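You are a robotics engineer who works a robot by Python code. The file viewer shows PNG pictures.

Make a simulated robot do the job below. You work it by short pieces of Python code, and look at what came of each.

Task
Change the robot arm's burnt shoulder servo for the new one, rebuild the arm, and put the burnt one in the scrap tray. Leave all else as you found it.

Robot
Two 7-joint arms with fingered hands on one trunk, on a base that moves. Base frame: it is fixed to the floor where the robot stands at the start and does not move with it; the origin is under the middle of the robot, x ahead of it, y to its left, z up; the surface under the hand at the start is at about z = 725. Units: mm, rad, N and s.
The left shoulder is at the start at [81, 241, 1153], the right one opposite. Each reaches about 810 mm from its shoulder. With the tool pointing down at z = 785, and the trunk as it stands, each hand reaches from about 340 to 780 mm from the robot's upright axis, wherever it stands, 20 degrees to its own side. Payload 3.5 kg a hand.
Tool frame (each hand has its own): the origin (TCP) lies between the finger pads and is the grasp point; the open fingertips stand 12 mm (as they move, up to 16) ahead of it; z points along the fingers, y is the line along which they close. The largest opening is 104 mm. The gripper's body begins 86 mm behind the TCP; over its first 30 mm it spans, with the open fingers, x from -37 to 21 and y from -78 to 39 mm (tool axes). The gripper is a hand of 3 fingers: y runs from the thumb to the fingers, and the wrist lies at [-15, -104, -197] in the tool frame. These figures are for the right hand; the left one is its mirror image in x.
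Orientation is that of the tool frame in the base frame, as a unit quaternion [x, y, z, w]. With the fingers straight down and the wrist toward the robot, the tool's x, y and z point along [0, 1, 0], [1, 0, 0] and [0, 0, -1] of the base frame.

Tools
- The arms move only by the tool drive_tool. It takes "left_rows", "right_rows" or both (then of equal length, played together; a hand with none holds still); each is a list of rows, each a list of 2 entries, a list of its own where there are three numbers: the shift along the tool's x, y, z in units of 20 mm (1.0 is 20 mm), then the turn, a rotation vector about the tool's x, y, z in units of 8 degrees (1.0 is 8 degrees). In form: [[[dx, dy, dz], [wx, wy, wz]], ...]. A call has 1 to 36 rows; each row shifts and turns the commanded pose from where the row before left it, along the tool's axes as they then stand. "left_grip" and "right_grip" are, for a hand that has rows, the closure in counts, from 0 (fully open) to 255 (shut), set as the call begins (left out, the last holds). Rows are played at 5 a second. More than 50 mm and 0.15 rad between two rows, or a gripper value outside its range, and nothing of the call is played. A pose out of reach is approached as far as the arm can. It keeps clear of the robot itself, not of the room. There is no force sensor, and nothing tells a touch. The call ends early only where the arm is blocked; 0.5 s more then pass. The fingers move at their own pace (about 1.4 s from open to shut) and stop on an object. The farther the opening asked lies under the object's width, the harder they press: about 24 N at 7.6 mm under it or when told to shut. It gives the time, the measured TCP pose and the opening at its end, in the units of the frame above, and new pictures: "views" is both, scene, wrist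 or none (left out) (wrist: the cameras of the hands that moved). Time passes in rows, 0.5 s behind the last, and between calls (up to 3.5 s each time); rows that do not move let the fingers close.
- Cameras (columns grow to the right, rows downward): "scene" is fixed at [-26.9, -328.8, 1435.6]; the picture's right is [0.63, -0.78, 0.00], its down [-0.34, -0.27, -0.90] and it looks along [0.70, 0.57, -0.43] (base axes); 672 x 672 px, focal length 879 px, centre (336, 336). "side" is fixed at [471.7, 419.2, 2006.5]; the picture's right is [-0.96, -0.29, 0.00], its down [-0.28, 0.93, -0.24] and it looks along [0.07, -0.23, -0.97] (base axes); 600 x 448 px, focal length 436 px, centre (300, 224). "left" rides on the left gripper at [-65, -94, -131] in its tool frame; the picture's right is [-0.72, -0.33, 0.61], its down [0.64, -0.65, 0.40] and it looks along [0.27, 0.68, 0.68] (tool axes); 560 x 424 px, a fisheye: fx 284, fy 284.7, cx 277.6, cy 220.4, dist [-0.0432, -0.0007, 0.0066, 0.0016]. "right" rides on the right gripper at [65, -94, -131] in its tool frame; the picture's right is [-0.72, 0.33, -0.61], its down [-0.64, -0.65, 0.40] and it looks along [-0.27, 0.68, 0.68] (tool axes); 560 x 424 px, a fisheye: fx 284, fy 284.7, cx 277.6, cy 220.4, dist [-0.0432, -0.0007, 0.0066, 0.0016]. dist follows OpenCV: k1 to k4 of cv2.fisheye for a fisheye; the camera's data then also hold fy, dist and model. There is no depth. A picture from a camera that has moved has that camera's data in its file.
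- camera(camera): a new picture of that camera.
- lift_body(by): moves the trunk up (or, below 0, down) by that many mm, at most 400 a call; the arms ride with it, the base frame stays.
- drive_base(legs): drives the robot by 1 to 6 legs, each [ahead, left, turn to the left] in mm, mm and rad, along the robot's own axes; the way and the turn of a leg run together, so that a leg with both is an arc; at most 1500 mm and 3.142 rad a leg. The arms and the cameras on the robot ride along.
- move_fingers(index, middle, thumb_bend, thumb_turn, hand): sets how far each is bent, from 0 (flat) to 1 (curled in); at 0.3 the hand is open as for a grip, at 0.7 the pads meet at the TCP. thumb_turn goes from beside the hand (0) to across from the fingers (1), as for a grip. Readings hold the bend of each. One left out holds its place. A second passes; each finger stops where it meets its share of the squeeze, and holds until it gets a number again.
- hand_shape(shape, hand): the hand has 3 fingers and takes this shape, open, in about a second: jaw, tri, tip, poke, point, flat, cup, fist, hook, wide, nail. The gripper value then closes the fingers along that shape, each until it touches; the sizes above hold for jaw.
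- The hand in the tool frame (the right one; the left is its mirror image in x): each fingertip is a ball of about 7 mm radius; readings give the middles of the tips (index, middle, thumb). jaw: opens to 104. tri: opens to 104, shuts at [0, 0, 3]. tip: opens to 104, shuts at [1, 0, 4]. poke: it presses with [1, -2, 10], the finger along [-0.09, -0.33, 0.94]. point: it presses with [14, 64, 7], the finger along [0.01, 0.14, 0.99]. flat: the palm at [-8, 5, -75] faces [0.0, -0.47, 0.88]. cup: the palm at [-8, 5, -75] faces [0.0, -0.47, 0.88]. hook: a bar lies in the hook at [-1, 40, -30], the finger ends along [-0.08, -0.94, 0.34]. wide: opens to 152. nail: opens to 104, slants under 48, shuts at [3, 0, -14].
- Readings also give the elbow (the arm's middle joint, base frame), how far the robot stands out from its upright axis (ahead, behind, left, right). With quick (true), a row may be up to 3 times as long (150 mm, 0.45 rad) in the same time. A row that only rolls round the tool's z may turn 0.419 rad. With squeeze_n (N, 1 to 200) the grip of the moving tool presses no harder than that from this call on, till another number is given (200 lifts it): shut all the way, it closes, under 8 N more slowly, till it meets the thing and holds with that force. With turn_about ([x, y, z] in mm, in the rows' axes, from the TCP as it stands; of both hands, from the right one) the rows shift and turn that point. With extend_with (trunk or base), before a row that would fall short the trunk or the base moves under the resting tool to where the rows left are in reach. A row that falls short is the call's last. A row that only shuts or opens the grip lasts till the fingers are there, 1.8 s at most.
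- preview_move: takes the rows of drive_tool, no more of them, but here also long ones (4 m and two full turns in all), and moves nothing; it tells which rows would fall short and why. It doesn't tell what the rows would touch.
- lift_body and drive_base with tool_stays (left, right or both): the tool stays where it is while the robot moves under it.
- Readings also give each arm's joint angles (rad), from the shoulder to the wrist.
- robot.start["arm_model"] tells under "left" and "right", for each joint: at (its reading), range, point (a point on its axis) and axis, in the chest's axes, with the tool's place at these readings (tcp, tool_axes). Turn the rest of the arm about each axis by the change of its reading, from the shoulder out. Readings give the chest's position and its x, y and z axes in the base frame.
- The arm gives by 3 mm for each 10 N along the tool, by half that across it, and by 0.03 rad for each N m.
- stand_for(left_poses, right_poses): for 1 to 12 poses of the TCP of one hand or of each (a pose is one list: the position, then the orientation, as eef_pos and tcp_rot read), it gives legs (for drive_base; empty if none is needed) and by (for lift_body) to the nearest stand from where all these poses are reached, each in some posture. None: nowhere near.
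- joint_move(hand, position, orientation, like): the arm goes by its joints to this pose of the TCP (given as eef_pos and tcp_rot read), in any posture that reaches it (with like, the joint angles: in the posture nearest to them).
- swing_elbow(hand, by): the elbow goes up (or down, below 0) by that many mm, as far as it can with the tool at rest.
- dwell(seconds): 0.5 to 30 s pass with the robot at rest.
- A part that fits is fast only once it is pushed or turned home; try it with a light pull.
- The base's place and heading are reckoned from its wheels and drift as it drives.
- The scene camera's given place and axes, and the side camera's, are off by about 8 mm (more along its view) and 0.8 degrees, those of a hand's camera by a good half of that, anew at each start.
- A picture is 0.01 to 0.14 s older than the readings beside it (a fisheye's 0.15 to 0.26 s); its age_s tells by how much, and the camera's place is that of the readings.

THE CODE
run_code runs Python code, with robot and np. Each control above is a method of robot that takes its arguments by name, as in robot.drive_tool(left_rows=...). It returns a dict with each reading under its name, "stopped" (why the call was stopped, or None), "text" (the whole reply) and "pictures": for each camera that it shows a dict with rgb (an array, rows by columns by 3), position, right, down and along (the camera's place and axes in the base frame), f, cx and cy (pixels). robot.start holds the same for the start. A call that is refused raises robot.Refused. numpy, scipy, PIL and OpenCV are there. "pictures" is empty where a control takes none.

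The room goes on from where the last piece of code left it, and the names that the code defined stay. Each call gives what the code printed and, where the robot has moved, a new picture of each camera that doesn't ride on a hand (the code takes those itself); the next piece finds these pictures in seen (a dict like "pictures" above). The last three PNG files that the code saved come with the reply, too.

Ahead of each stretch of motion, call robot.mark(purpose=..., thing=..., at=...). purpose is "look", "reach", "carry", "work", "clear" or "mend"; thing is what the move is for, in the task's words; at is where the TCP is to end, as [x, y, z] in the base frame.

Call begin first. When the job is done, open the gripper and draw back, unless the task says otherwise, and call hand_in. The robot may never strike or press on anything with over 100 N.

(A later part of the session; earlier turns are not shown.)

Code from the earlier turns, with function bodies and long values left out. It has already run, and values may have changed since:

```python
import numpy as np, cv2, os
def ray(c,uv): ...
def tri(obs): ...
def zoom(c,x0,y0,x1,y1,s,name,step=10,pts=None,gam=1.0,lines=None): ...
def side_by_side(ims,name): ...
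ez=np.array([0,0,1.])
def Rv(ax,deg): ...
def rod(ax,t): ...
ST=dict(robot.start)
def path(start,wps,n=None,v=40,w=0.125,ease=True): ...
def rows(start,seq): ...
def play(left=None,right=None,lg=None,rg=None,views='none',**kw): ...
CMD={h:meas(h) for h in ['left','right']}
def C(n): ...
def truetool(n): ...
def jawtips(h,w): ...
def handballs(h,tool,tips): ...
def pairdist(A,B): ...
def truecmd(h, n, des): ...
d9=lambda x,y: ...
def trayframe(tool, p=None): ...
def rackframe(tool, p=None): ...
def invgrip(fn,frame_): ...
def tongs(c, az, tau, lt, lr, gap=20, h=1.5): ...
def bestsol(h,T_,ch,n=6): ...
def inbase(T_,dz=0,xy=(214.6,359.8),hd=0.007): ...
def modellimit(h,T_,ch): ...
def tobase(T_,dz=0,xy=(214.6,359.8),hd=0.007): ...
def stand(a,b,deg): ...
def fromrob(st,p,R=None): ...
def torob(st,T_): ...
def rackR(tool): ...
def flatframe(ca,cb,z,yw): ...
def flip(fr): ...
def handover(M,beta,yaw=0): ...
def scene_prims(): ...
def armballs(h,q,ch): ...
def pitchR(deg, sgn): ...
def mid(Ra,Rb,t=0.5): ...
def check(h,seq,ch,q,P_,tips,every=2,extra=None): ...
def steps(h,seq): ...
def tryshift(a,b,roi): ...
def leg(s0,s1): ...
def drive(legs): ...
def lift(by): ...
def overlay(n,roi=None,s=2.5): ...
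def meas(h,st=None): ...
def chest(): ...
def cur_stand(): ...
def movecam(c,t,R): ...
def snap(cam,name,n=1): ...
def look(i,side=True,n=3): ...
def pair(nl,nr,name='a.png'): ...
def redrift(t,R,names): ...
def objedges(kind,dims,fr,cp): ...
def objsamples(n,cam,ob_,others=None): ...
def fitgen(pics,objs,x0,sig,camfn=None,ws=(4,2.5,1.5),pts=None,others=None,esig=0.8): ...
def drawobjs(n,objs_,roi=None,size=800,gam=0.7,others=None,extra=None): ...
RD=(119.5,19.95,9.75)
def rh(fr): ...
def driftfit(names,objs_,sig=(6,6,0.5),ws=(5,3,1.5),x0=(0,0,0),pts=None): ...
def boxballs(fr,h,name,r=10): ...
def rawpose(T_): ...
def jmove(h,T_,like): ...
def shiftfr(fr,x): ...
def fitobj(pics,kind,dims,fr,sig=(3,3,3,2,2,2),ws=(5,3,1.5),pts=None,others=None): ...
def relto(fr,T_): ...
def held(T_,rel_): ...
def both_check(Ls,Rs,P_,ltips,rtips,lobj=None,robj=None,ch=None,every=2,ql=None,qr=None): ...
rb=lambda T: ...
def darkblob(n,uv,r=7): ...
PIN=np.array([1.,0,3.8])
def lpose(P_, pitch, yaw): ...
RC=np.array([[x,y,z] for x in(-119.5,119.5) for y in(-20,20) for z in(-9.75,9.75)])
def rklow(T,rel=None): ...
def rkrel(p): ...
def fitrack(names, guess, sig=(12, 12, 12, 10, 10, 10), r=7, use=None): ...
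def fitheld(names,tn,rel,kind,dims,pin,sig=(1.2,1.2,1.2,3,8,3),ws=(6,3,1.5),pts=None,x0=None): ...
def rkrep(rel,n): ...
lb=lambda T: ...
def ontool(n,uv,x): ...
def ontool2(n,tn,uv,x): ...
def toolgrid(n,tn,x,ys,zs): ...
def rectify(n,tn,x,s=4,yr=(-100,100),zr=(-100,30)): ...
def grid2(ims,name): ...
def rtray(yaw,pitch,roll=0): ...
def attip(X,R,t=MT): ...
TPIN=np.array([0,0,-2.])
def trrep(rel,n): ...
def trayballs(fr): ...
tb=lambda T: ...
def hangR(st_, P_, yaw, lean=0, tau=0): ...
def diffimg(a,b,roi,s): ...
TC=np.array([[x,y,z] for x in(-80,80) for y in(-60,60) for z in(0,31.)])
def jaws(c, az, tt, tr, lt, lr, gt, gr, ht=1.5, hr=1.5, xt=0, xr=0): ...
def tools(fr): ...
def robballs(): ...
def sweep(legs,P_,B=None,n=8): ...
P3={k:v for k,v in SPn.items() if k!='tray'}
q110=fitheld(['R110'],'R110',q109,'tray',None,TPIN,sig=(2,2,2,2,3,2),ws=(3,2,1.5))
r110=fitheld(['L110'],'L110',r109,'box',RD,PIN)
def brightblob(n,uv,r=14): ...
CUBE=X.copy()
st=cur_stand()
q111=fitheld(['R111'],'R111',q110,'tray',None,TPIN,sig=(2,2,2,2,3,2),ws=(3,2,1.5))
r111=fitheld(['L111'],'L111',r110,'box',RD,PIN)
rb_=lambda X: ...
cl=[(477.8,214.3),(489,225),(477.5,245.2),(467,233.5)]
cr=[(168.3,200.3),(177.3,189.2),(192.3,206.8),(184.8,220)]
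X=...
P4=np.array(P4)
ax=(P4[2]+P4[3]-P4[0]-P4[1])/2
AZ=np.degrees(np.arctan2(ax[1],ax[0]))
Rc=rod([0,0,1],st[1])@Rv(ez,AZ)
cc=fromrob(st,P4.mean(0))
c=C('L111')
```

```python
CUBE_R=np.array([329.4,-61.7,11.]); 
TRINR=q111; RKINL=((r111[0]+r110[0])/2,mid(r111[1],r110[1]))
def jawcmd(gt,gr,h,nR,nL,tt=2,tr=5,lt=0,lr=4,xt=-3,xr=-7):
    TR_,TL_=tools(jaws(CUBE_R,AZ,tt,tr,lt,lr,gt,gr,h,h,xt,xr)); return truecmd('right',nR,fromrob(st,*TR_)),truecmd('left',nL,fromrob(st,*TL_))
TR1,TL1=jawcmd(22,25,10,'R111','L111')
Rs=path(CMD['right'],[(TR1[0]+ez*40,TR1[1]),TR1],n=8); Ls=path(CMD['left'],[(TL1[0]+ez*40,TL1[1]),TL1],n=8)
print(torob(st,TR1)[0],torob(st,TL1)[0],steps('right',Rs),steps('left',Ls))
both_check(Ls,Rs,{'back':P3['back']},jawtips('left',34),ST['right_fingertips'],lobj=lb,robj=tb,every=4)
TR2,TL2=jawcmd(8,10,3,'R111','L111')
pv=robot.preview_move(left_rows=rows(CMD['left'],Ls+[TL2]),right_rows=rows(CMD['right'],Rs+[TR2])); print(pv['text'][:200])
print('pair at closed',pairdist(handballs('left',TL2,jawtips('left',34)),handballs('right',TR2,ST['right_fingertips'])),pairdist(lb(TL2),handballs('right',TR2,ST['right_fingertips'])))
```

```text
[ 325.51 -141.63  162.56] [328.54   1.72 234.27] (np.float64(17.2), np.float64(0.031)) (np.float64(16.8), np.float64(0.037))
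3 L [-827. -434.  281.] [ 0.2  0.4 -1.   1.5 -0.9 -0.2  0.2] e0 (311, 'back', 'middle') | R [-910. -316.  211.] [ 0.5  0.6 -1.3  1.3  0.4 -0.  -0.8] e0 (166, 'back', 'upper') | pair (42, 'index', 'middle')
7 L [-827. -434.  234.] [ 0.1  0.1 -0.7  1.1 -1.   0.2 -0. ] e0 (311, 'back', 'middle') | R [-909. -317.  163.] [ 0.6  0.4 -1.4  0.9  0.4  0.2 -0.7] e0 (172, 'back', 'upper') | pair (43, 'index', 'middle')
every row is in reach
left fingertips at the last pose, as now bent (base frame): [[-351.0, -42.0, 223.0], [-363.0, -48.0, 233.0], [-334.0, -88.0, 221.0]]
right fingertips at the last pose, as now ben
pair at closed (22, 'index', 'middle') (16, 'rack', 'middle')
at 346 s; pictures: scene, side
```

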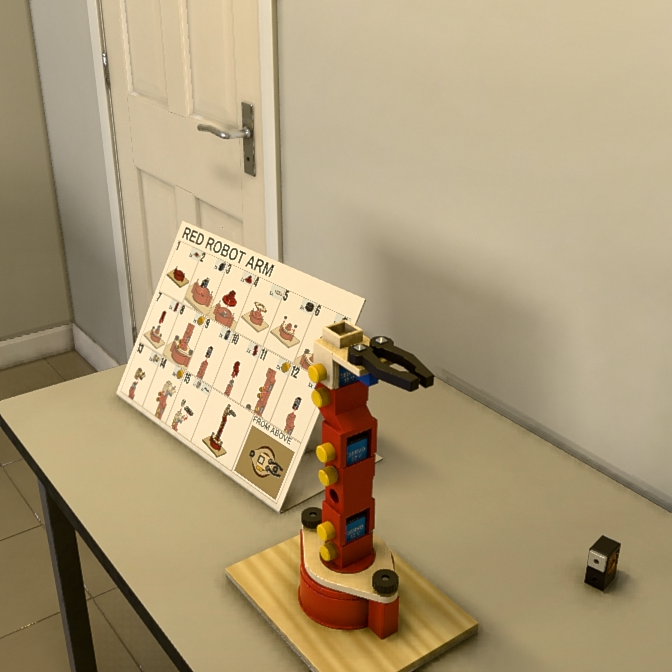

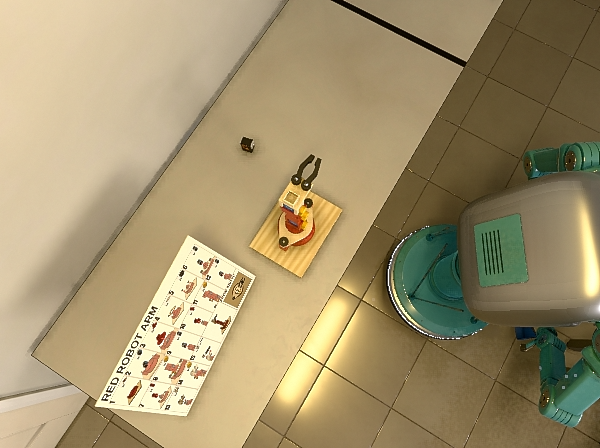

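```python
robot.mark(purpose='mend',thing='fallen camera cube: take it between tray and rack',at=list(map(float,TR2[0])))
r=play(left=Ls,right=Rs); look(112,side=False)
CD=(17,11.6,11.3); CUBEF=(fromrob(st,CUBE_R+[0,0,0]),Rc)
q112=fitheld(['R112'],'R112',q111,'tray',None,TPIN,sig=(2,2,2,2,3,2),ws=(3,2,1.5)); trrep(q112,'R112')
r112=fitheld(['L112'],'L112',RKINL,'box',RD,PIN); rkrep(r112,'L112')
def objs3(i,q,r_,cf): return [('tray',None,held(truetool('R%d'%i),q)),('box',RD,held(truetool('L%d'%i),r_)),('box',CD,cf)]
def jawrep(i,q,r_,cf):
    ft,fr_=held(truetool('R%d'%i),q),held(truetool('L%d'%i),r_)
    print('tray jaw corners',((ft[0]+np.array([[80,60,0],[80,60,31]])@ft[1].T-cf[0])@cf[1]).round(1).tolist(),'rack jaw corners',((fr_[0]+np.array([[119.5,20,-9.75],[119.5,20,9.75]])@fr_[1].T-cf[0])@cf[1]).round(1).tolist(),'low',round((ft[0]+TC@ft[1].T)[:,2].min(),1),round((fr_[0]+RC@fr_[1].T)[:,2].min(),1))
jawrep(112,q112,r112,CUBEF)
side_by_side([drawobjs('L112',objs3(112,q112,r112,CUBEF),roi=(400,170,520,290),size=800,gam=0.6),drawobjs('R112',objs3(112,q112,r112,CUBEF),roi=(130,150,250,270),size=800,gam=0.6)],'b.png'); pair('L112','R112')
```

```text
t 347.9 stopped None
left loc [-825.99 -433.68  234.  ] err(loc) [ 0.54  0.19 -0.27] rot err deg [-0.15 -0.29 -0.24] w 33.5 tips [[-5.8, 21.8, 4.1], [11.2, 22.5, 3.0], [0.0, -25.4, 3.4]] q [0.12, 0.091, -0.639, 1.152, -1.119, 0.173, 0.066] el [-503. -497.  606.]
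right loc [-909.9 -316.1  161. ] err(loc) [-0.54  0.73 -1.56] rot err deg [-0.16  0.06 -0.11] w 117.1 tips [[5.3, 64.5, -1.0], [-11.7, 65.4, 1.0], [-0.1, -64.0, -2.5]] q [0.595, 0.421, -1.459, 0.88, 0.398, 0.204, -0.73] el [-942.  -91.  610.]
fit [ 0.35 -1.41 -0.34 -0.61  0.3   0.23] sd [0.48 0.45 0.41 0.24 0.21 0.2 ] n 91 med 0.15
p 23.6 yaw 2.2 twist 1.7 tips [[-65.7, 62.1, 29.8], [-70.6, 63.7, 13.5], [-74.1, -65.9, 21.8]] o [ 6.8  4.1 72.6]
fit [ 0.48  0.15  0.06 -0.62 -0.23  0.04] sd [0.5  0.49 0.65 0.63 0.24 0.92] n 79 med 0.10
p 36.7 yaw -0.8 twist 0.9 tips [[-95.3, 24.2, 8.2], [-106.3, 24.9, -4.8], [-98.6, -23.0, 3.2]] low 9.7
tray jaw corners [[11.8, -21.2, -0.2], [-19.2, -21.1, -0.2]] rack jaw corners [[2.6, 24.0, 2.5], [-16.9, 24.3, 4.0]] low 10.8 9.7
at 348 s; pictures: scene, side, b.png, a.png
```

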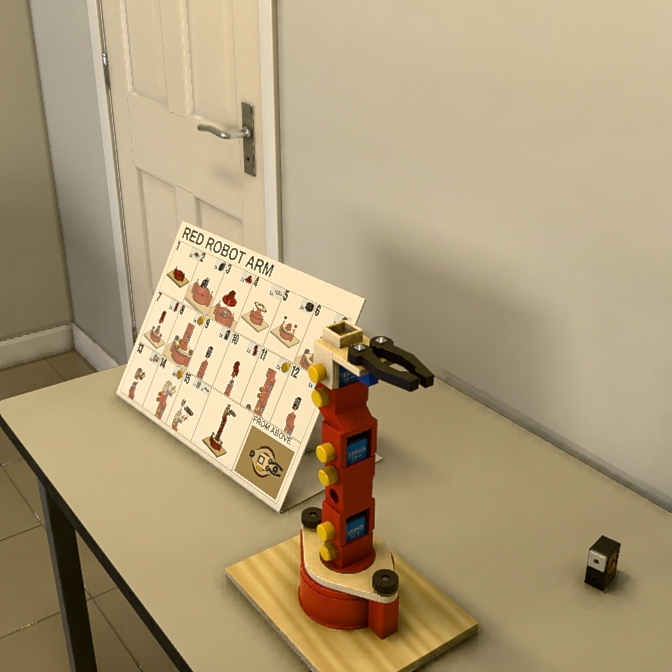

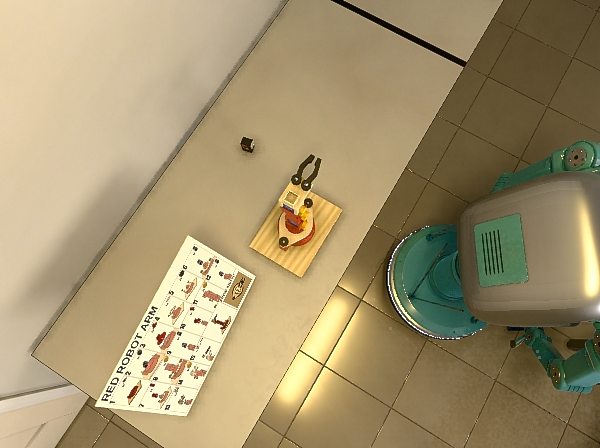

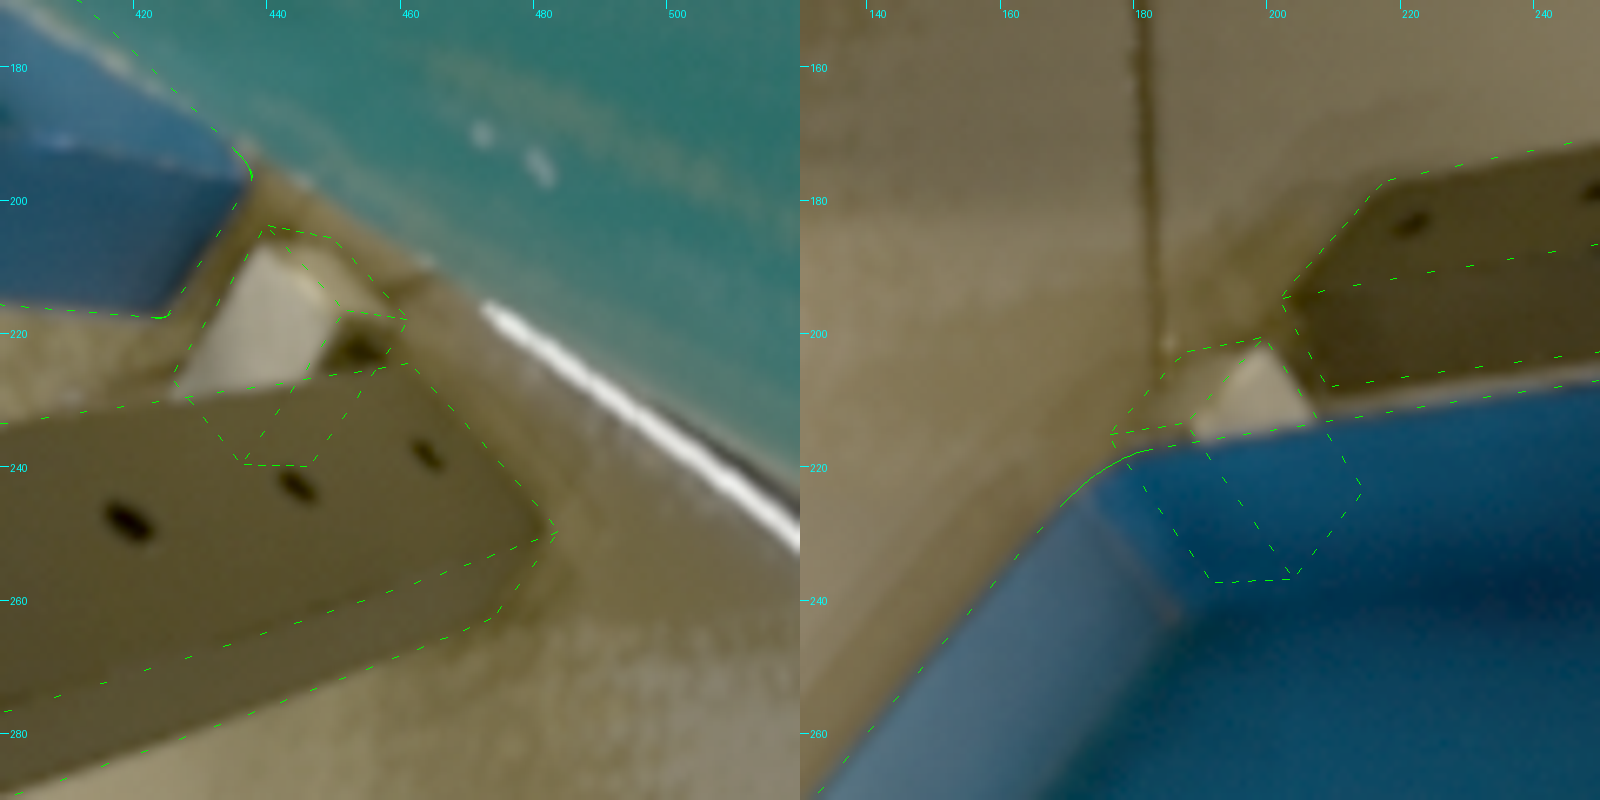

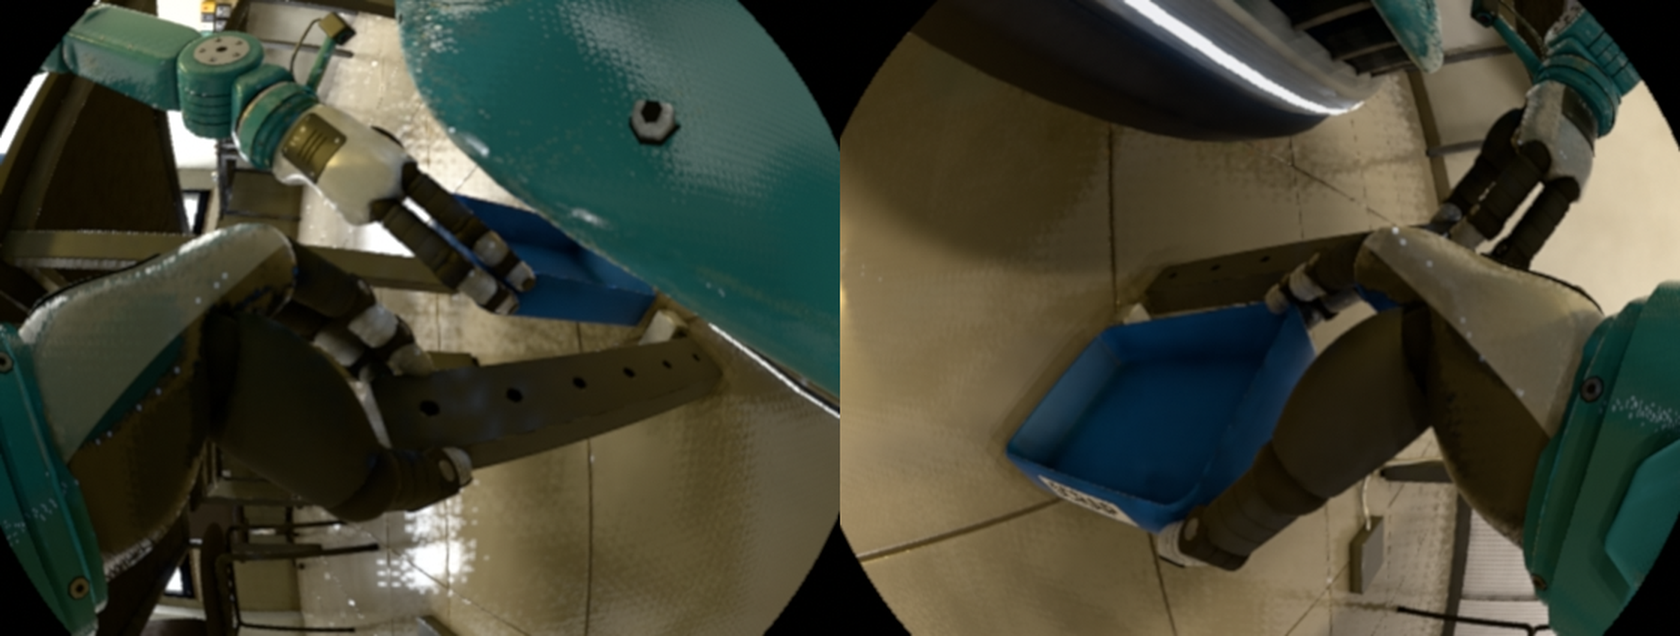

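```python
sx,sy=Rc[:,0],Rc[:,1]
cR,cL=CMD['right'],CMD['left']
mv=lambda T,d:(T[0]+d,T[1])
Rs=path(cR,[mv(cR,sx*1.5+sy*4-ez*7.5),mv(cR,sx*1.5+sy*12.5-ez*7.8)],n=6); Ls=path(cL,[mv(cL,sx*1.0-sy*4-ez*6.8),mv(cL,sx*1.0-sy*12.5-ez*7)],n=6)
pv=robot.preview_move(left_rows=rows(cL,Ls),right_rows=rows(cR,Rs)); print(pv['text'][:60])
if pv['text'].startswith('every row'):
    r=play(left=Ls,right=Rs); look(113,side=False)
    CUBEF=(CUBEF[0]+sx*1.5,Rc)
    q113=fitheld(['R113'],'R113',q112,'tray',None,TPIN,sig=(2,2,2,2,3,2),ws=(3,2,1.5)); trrep(q113,'R113')
    r113=fitheld(['L113'],'L113',r112,'box',RD,PIN); rkrep(r113,'L113')
    jawrep(113,q113,r113,CUBEF)
    side_by_side([drawobjs('L113',objs3(113,q113,r113,CUBEF),roi=(400,170,520,290),size=800,gam=0.6),drawobjs('R113',objs3(113,q113,r113,CUBEF),roi=(130,150,250,270),size=800,gam=0.6)],'b.png'); pair('L113','R113')
```

```text
every row is in reach
left fingertips at the last pose, as n
t 349.5 stopped None
left loc [-835.93 -425.17  226.2 ] err(loc) [-0.41 -0.03 -1.07] rot err deg [-0.26 -0.32 -0.21] w 33.5 tips [[-5.8, 21.8, 4.1], [11.2, 22.5, 3.0], [1.3, -25.5, 3.0]] q [0.134, 0.023, -0.588, 1.073, -1.117, 0.206, -0.003] el [-516. -483.  607.]
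right loc [-902.67 -326.07  151.4 ] err(loc) [-0.43  1.15 -3.36] rot err deg [ 0.06  0.01 -0.26] w 117.1 tips [[5.3, 64.5, -1.0], [-11.7, 65.4, 1.0], [-0.1, -64.0, -2.5]] q [0.602, 0.354, -1.471, 0.789, 0.393, 0.229, -0.717] el [-934. -109.  605.]
fit [ 1.56 -0.2  -0.14  0.06 -1.    0.02] sd [0.46 0.45 0.41 0.24 0.21 0.2 ] n 92 med 0.25
p 22.6 yaw 2.2 twist 1.7 tips [[-66.3, 62.4, 28.5], [-70.9, 64.0, 12.0], [-74.5, -65.7, 20.2]] o [ 7.1  3.8 72.5]
fit [-0.38 -0.18  0.06  3.18 -0.11 -1.19] sd [0.51 0.52 0.67 0.55 0.23 0.82] n 76 med 0.11
p 36.9 yaw -2.7 twist 3.8 tips [[-96.2, 24.2, 9.0], [-107.4, 25.2, -3.9], [-99.2, -22.9, 0.9]] low 2.5
tray jaw corners [[12.6, -10.0, -10.6], [-18.4, -9.9, -11.1]] rack jaw corners [[1.9, 19.4, -6.2], [-17.5, 18.7, -4.7]] low -0.1 2.5
at 350 s; pictures: scene, side, b.png, a.png
```

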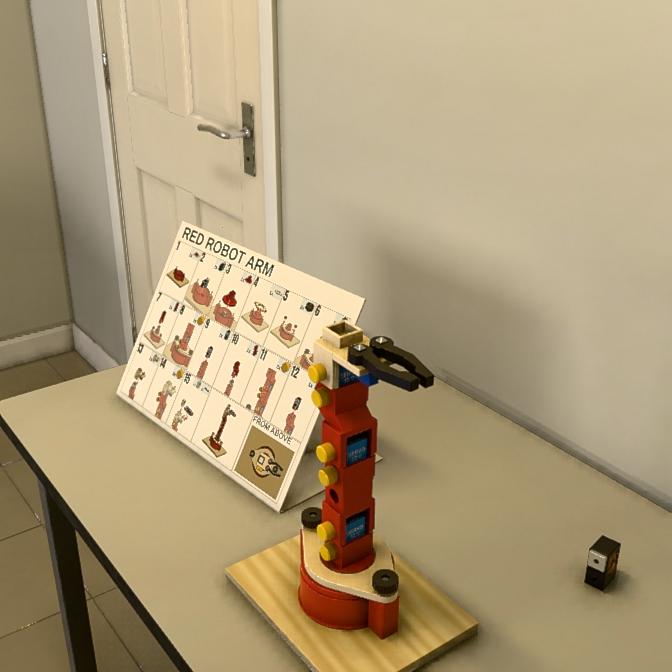

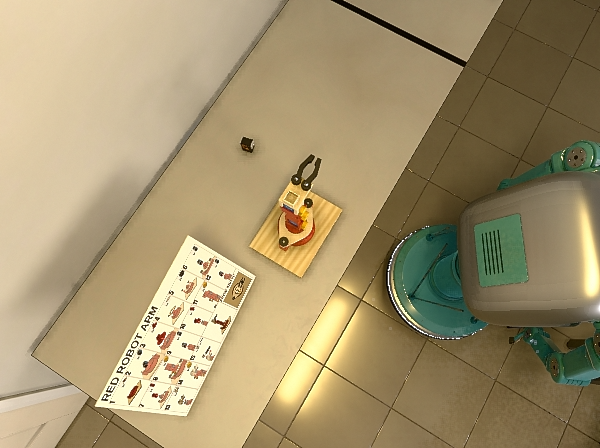

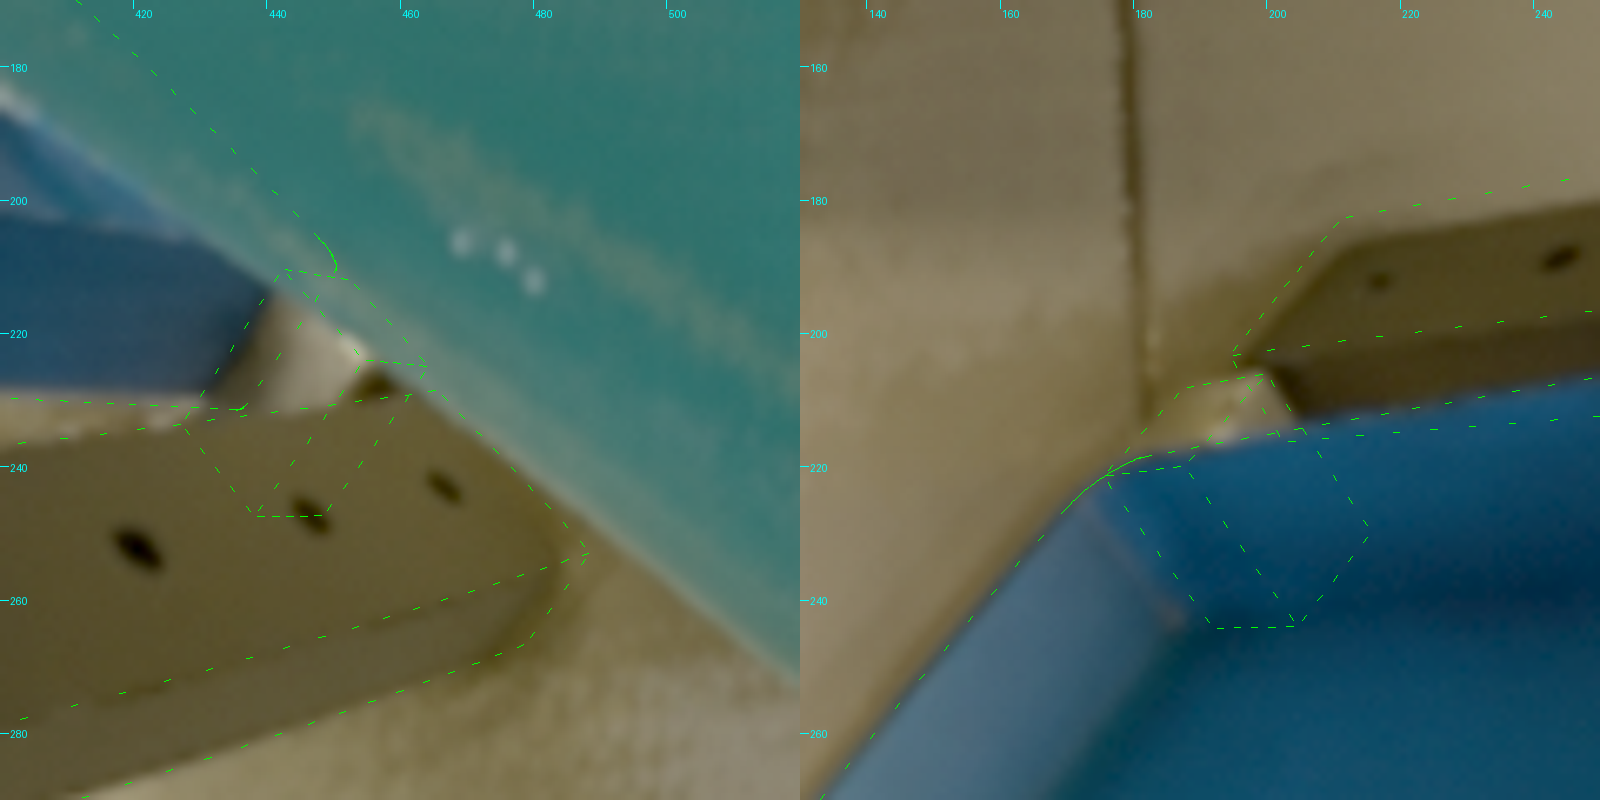

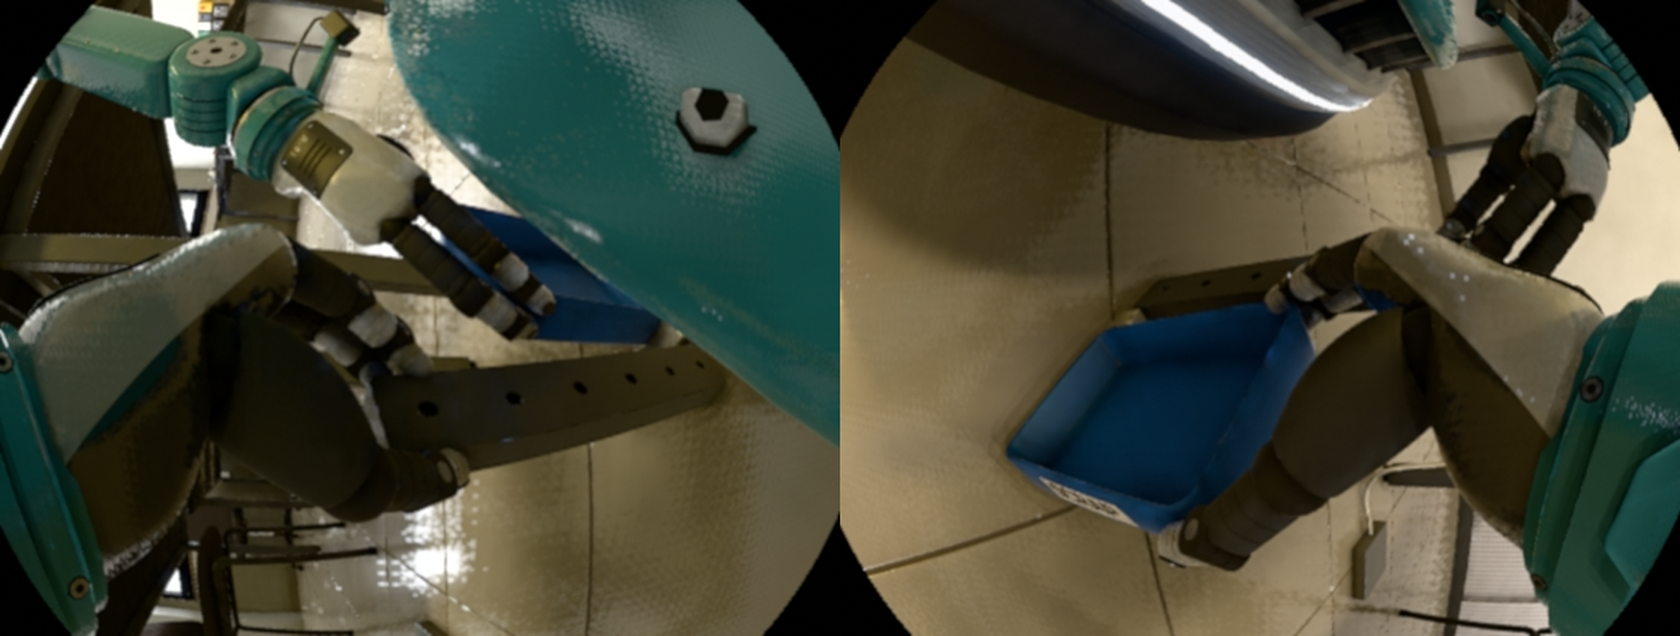

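```python
cR,cL=CMD['right'],CMD['left']
zs=[0,1.5,5,11,18,25,31,34]
Rs=[mv(cR,ez*z) for z in zs]; Ls=[mv(cL,-sy*3+ez*z) for z in zs]
pv=robot.preview_move(left_rows=rows(cL,Ls),right_rows=rows(cR,Rs)); print(pv['text'][:60])
if pv['text'].startswith('every row'):
    robot.mark(purpose='mend',thing='fallen camera cube: lift it between tray and rack',at=list(map(float,Rs[-1][0])))
    r=play(left=Ls,right=Rs); look(114,side=False)
    CF=(CUBEF[0]+ez*35,Rc)
    q114=fitheld(['R114'],'R114',q112,'tray',None,TPIN,sig=(2,2,2,2,3,2),ws=(3,2,1.5)); trrep(q114,'R114')
    r114=fitheld(['L114'],'L114',r113,'box',RD,PIN); rkrep(r114,'L114')
    jawrep(114,q114,r114,CF)
    side_by_side([drawobjs('L114',objs3(114,q114,r114,CF),roi=(400,170,520,290),size=800,gam=0.6),drawobjs('R114',objs3(114,q114,r114,CF),roi=(130,150,250,270),size=800,gam=0.6)],'b.png'); pair('L114','R114')
```

```text
every row is in reach
left fingertips at the last pose, as n
t 351.7 stopped None
left loc [-836.51 -422.63  258.9 ] err(loc) [ 0.99  0.25 -2.37] rot err deg [-0.07 -0.16 -0.27] w 33.4 tips [[-4.3, 22.3, 3.8], [10.9, 23.0, 3.7], [1.3, -25.5, 3.0]] q [0.187, 0.211, -0.895, 1.3, -1.065, -0.044, 0.22] el [-495. -532.  605.]
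right loc [-902.91 -324.78  187.6 ] err(loc) [-0.67  2.43 -1.16] rot err deg [ 0.22  0.04 -0.06] w 117.1 tips [[5.3, 64.5, -1.0], [-9.7, 64.6, 1.2], [-0.1, -64.0, -2.5]] q [0.531, 0.499, -1.339, 1.115, 0.372, 0.044, -0.791] el [-944.  -62.  619.]
fit [ 1.47 -0.32 -0.08  0.04 -0.41 -0.31] sd [0.46 0.43 0.41 0.23 0.21 0.2 ] n 91 med 0.23
p 23.2 yaw 2.0 twist 1.4 tips [[-66.4, 62.6, 28.2], [-70.2, 63.2, 13.6], [-74.5, -65.6, 20.7]] o [ 7.8  3.7 72.5]
fit [ 0.73  0.11 -0.07 -1.15  0.05  2.48] sd [0.45 0.48 0.62 0.43 0.22 0.65] n 91 med 0.10
p 36.7 yaw -3.2 twist 1.1 tips [[-97.1, 24.8, 7.5], [-106.3, 25.3, -4.6], [-98.4, -23.0, 2.6]] low 36.8
tray jaw corners [[10.8, -11.4, -10.3], [-20.2, -11.5, -10.4]] rack jaw corners [[2.8, 18.8, -7.1], [-16.7, 19.1, -5.7]] low 35.6 36.8
at 352 s; pictures: scene, side, b.png, a.png
```

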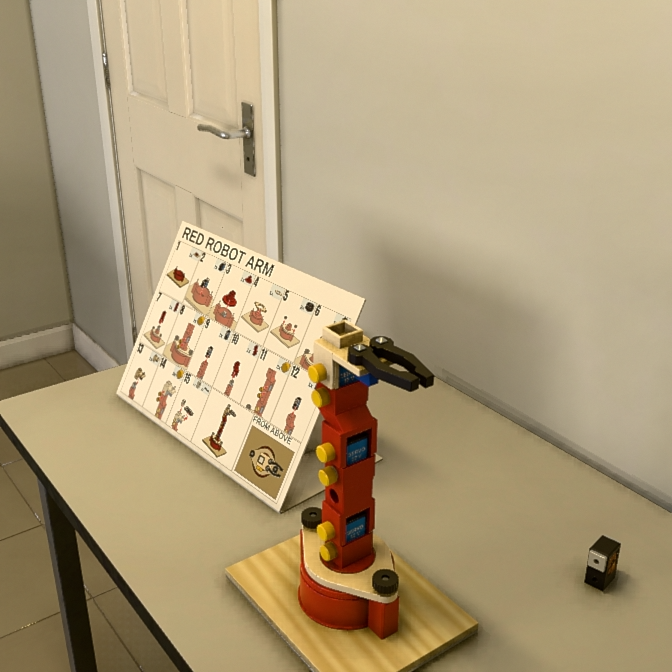

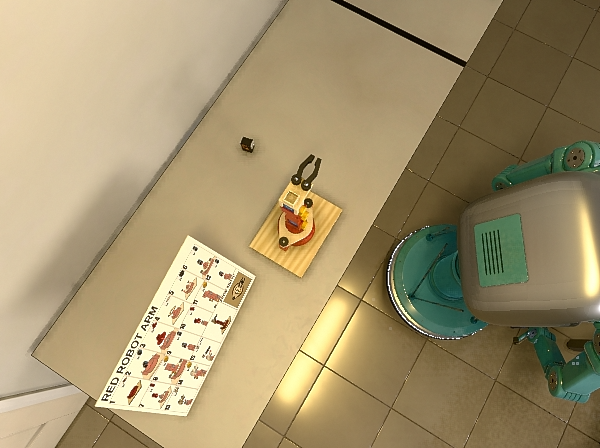

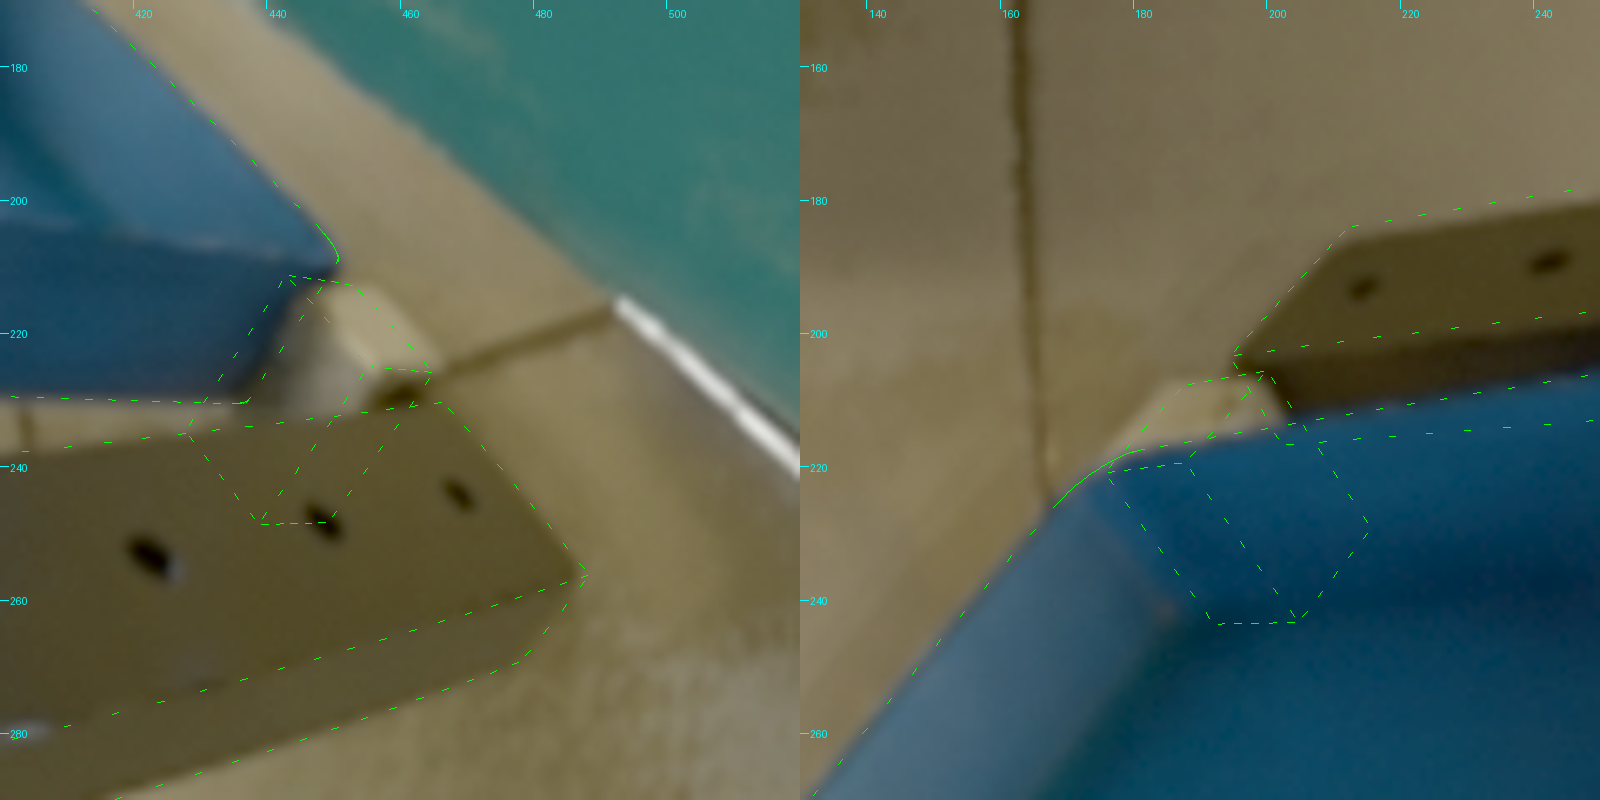

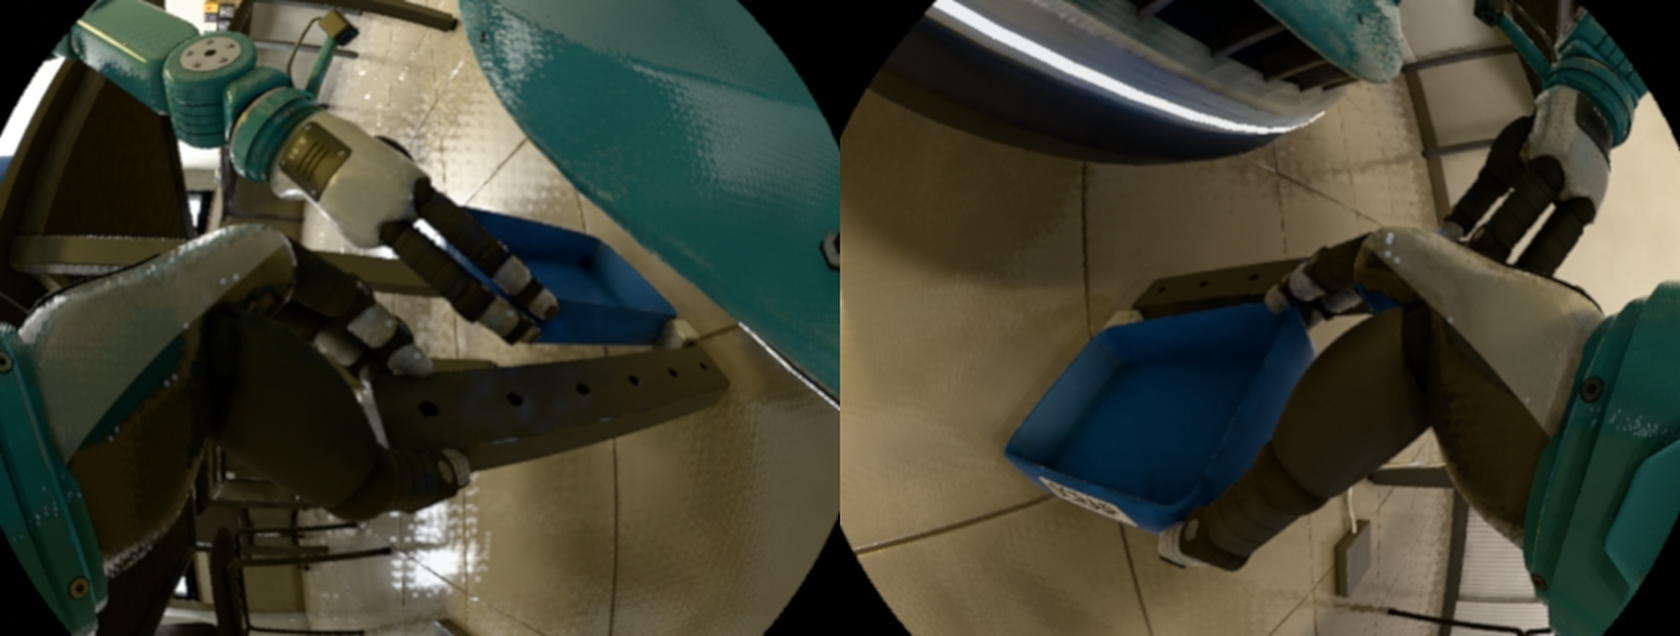

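```python
cR,cL=CMD['right'],CMD['left']; fx=rod([0,0,1],st[1])[:,0]
CUBE_INR=relto(CF,truetool('R114'))
def ss(N): s=np.arange(1,N+1)/N; return s*s*(3-2*s)
ds=[(ez*300+fx*45)*s for s in ss(22)]
Rs=[mv(cR,d) for d in ds]; Ls=[mv(cL,d) for d in ds]
both_check(Ls,Rs,{'back':P3['back']},jawtips('left',34),ST['right_fingertips'],lobj=lb,robj=tb,every=4)
pv=robot.preview_move(left_rows=rows(cL,Ls),right_rows=rows(cR,Rs)); print(pv['text'][:60])
def tongcheck(i,side=False):
    global qq,rr_
    look(i,side=side); cf=held(truetool('R%d'%i),CUBE_INR)
    qq=fitheld(['R%d'%i],'R%d'%i,q114,'tray',None,TPIN,sig=(2,2,2,2,3,2),ws=(3,2,1.5)); trrep(qq,'R%d'%i)
    rr_=fitheld(['L%d'%i],'L%d'%i,r114,'box',RD,PIN); rkrep(rr_,'L%d'%i); jawrep(i,qq,rr_,cf)
    side_by_side([drawobjs('L%d'%i,objs3(i,qq,rr_,cf),roi=(400,170,520,290),size=700,gam=0.6),drawobjs('R%d'%i,objs3(i,qq,rr_,cf),roi=(130,150,250,270),size=700,gam=0.6)],'b.png')
if pv['text'].startswith('every row'):
    robot.mark(purpose='mend',thing='fallen camera cube: carry it up between tray and rack',at=list(map(float,Rs[-1][0])))
    r=play(left=Ls,right=Rs); tongcheck(115); print(ST['trunk travel left (down, up)'],torob(st,chest())[0])
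```

```text
3 L [-841. -425.  287.] [ 0.3  0.3 -1.1  1.5 -0.9 -0.2  0.2] e0 (297, 'back', 'middle') | R [-905. -330.  215.] [ 0.5  0.6 -1.3  1.3  0.3 -0.1 -0.8] e0 (164, 'back', 'upper') | pair (18, 'rack', 'middle')
7 L [-848. -431.  351.] [ 0.4  0.5 -1.3  1.8 -0.6 -0.5  0.1] e0 (290, 'back', 'middle') | R [-913. -335.  279.] [ 0.4  0.7 -1.2  1.6  0.3 -0.3 -0.8] e0 (152, 'back', 'upper') | pair (18, 'rack', 'middle')
11 L [-858. -438.  432.] [ 0.4  0.5 -1.3  2.1 -0.4 -0.7 -0.1] e0 (280, 'back', 'middle') | R [-923. -342.  359.] [ 0.4  0.8 -1.1  2.   0.3 -0.5 -0.7] e0 (136, 'back', 'upper') | pair (18, 'rack', 'middle')
15 L [-867. -445.  506.] [ 0.5  0.5 -1.2  2.3 -0.2 -1.  -0.3] e0 (271, 'back', 'middle') | R [-932. -349.  434.] [ 0.4  0.9 -1.   2.3  0.4 -0.7 -0.7] e0 (119, 'back', 'upper') | pair (18, 'rack', 'middle')
19 L [-873. -449.  554.] [ 0.5  0.5 -1.2  2.5 -0.1 -1.2 -0.4] e0 (265, 'back', 'middle') | R [-938. -353.  482.] [ 0.4  1.  -0.9  2.4  0.5 -0.8 -0.6] e0 (106, 'back', 'upper') | pair (18, 'rack', 'middle')
21 L [-874. -450.  561.] [ 0.5  0.5 -1.2  2.5 -0.1 -1.2 -0.4] e0 (264, 'back', 'middle') | R [-938. -354.  489.] [ 0.5  1.  -0.9  2.5  0.5 -0.9 -0.6] e0 (105, 'back', 'upper') | pair (18, 'rack', 'middle')
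left hand would fall short: row 20, 21 (row 20: the arm woul
at 352 s; pictures: scene, side
```

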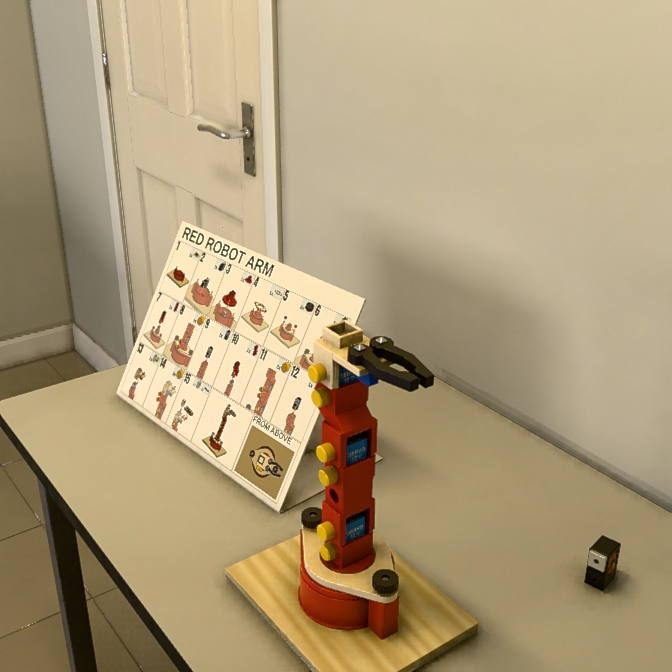

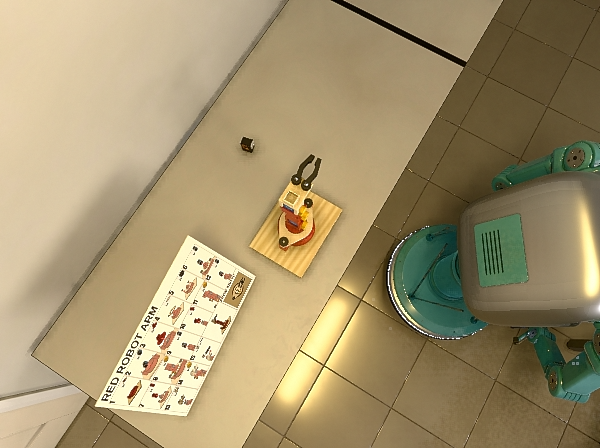

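```python
ds=[(ez*200+fx*35)*s for s in ss(16)]
Rs=[mv(cR,d) for d in ds]; Ls=[mv(cL,d) for d in ds]
pv=robot.preview_move(left_rows=rows(cL,Ls),right_rows=rows(cR,Rs)); print(pv['text'][:60])
if pv['text'].startswith('every row'):
    robot.mark(purpose='mend',thing='fallen camera cube: carry it up between tray and rack',at=list(map(float,Rs[-1][0])))
    r=play(left=Ls,right=Rs); tongcheck(115); print(ST['trunk travel left (down, up)'],torob(st,chest())[0])
```

```text
every row is in reach
left fingertips at the last pose, as n
t 355.6 stopped None
left loc [-865.87 -442.51  459.6 ] err(loc) [-0.22  1.19 -1.67] rot err deg [-0.07 -0.16 -0.27] w 33.4 tips [[-6.4, 21.8, 3.0], [10.7, 23.4, 4.7], [-0.8, -25.7, 3.5]] q [0.565, 0.569, -1.37, 2.197, -0.325, -0.846, -0.089] el [-517. -669.  629.]
right loc [-931.05 -346.51  386.8 ] err(loc) [-0.67  1.52 -1.96] rot err deg [ 0.19  0.15 -0.07] w 118.2 tips [[5.3, 64.5, -1.0], [-9.9, 65.9, 0.9], [-0.8, -64.1, -2.3]] q [0.449, 0.897, -1.091, 2.11, 0.342, -0.581, -0.672] el [-993.   23.  689.]
fit [ 0.31 -0.03 -0.08 -0.37  0.67 -0.24] sd [0.44 0.44 0.38 0.23 0.2  0.2 ] n 89 med 0.25
p 23.9 yaw 2.3 twist 1.0 tips [[-66.1, 62.6, 27.4], [-70.5, 64.5, 12.8], [-74.9, -65.6, 20.1]] o [ 9.   4.1 72.3]
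fit [-0.64  0.17  0.05  0.2  -0.06  0.47] sd [0.45 0.47 0.62 0.45 0.21 0.64] n 92 med 0.11
p 36.8 yaw -3.7 twist 0.9 tips [[-97.1, 24.2, 9.1], [-106.0, 25.4, -5.6], [-97.0, -23.3, 3.6]] low 236.9
tray jaw corners [[8.3, -10.8, -10.4], [-22.7, -11.0, -10.1]] rack jaw corners [[1.3, 17.4, -7.1], [-18.1, 17.8, -5.6]] low 235.4 236.9
[0.0, 754.0] [173.08   0.97 905.5 ]
at 356 s; pictures: scene, side, b.png
```

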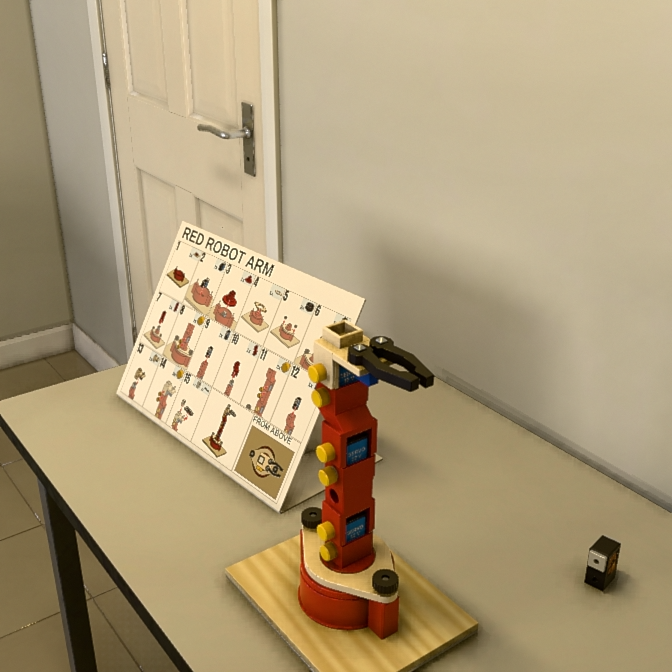

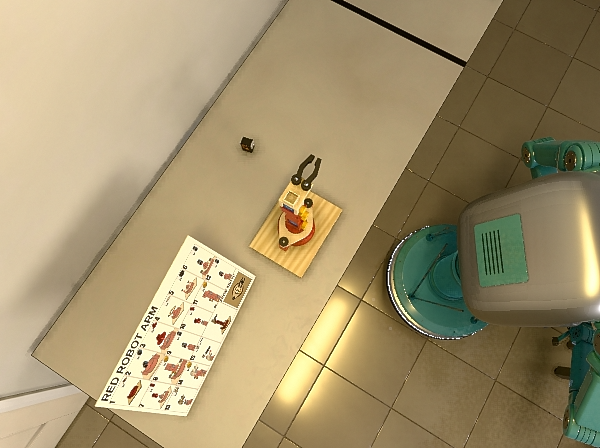

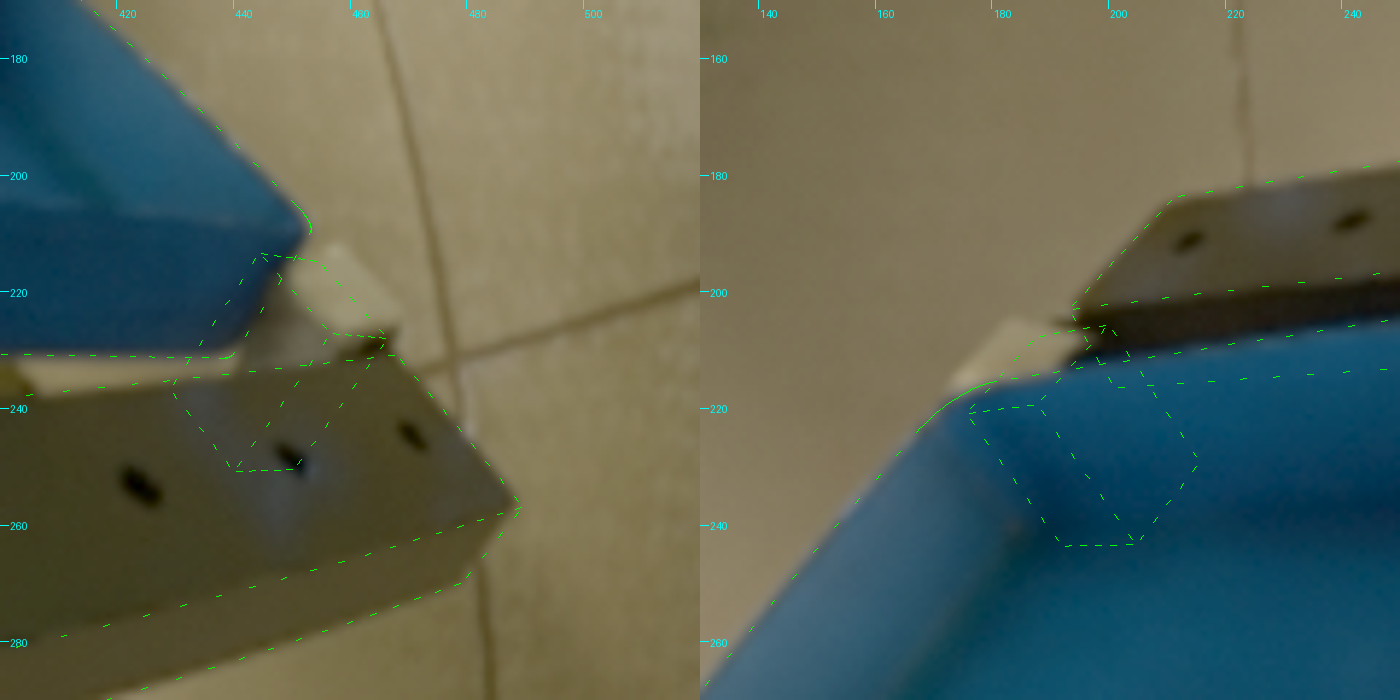

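```python
grid2([zoom(C('L114'),425,200,480,245,14,None,step=5,gam=0.6),zoom(C('R114'),160,190,215,235,14,None,step=5,gam=0.6),zoom(C('L115'),425,200,480,245,14,None,step=5,gam=0.6),zoom(C('R115'),160,190,215,235,14,None,step=5,gam=0.6)],'a.png')
```

```text
at 356 s; pictures: a.png
```

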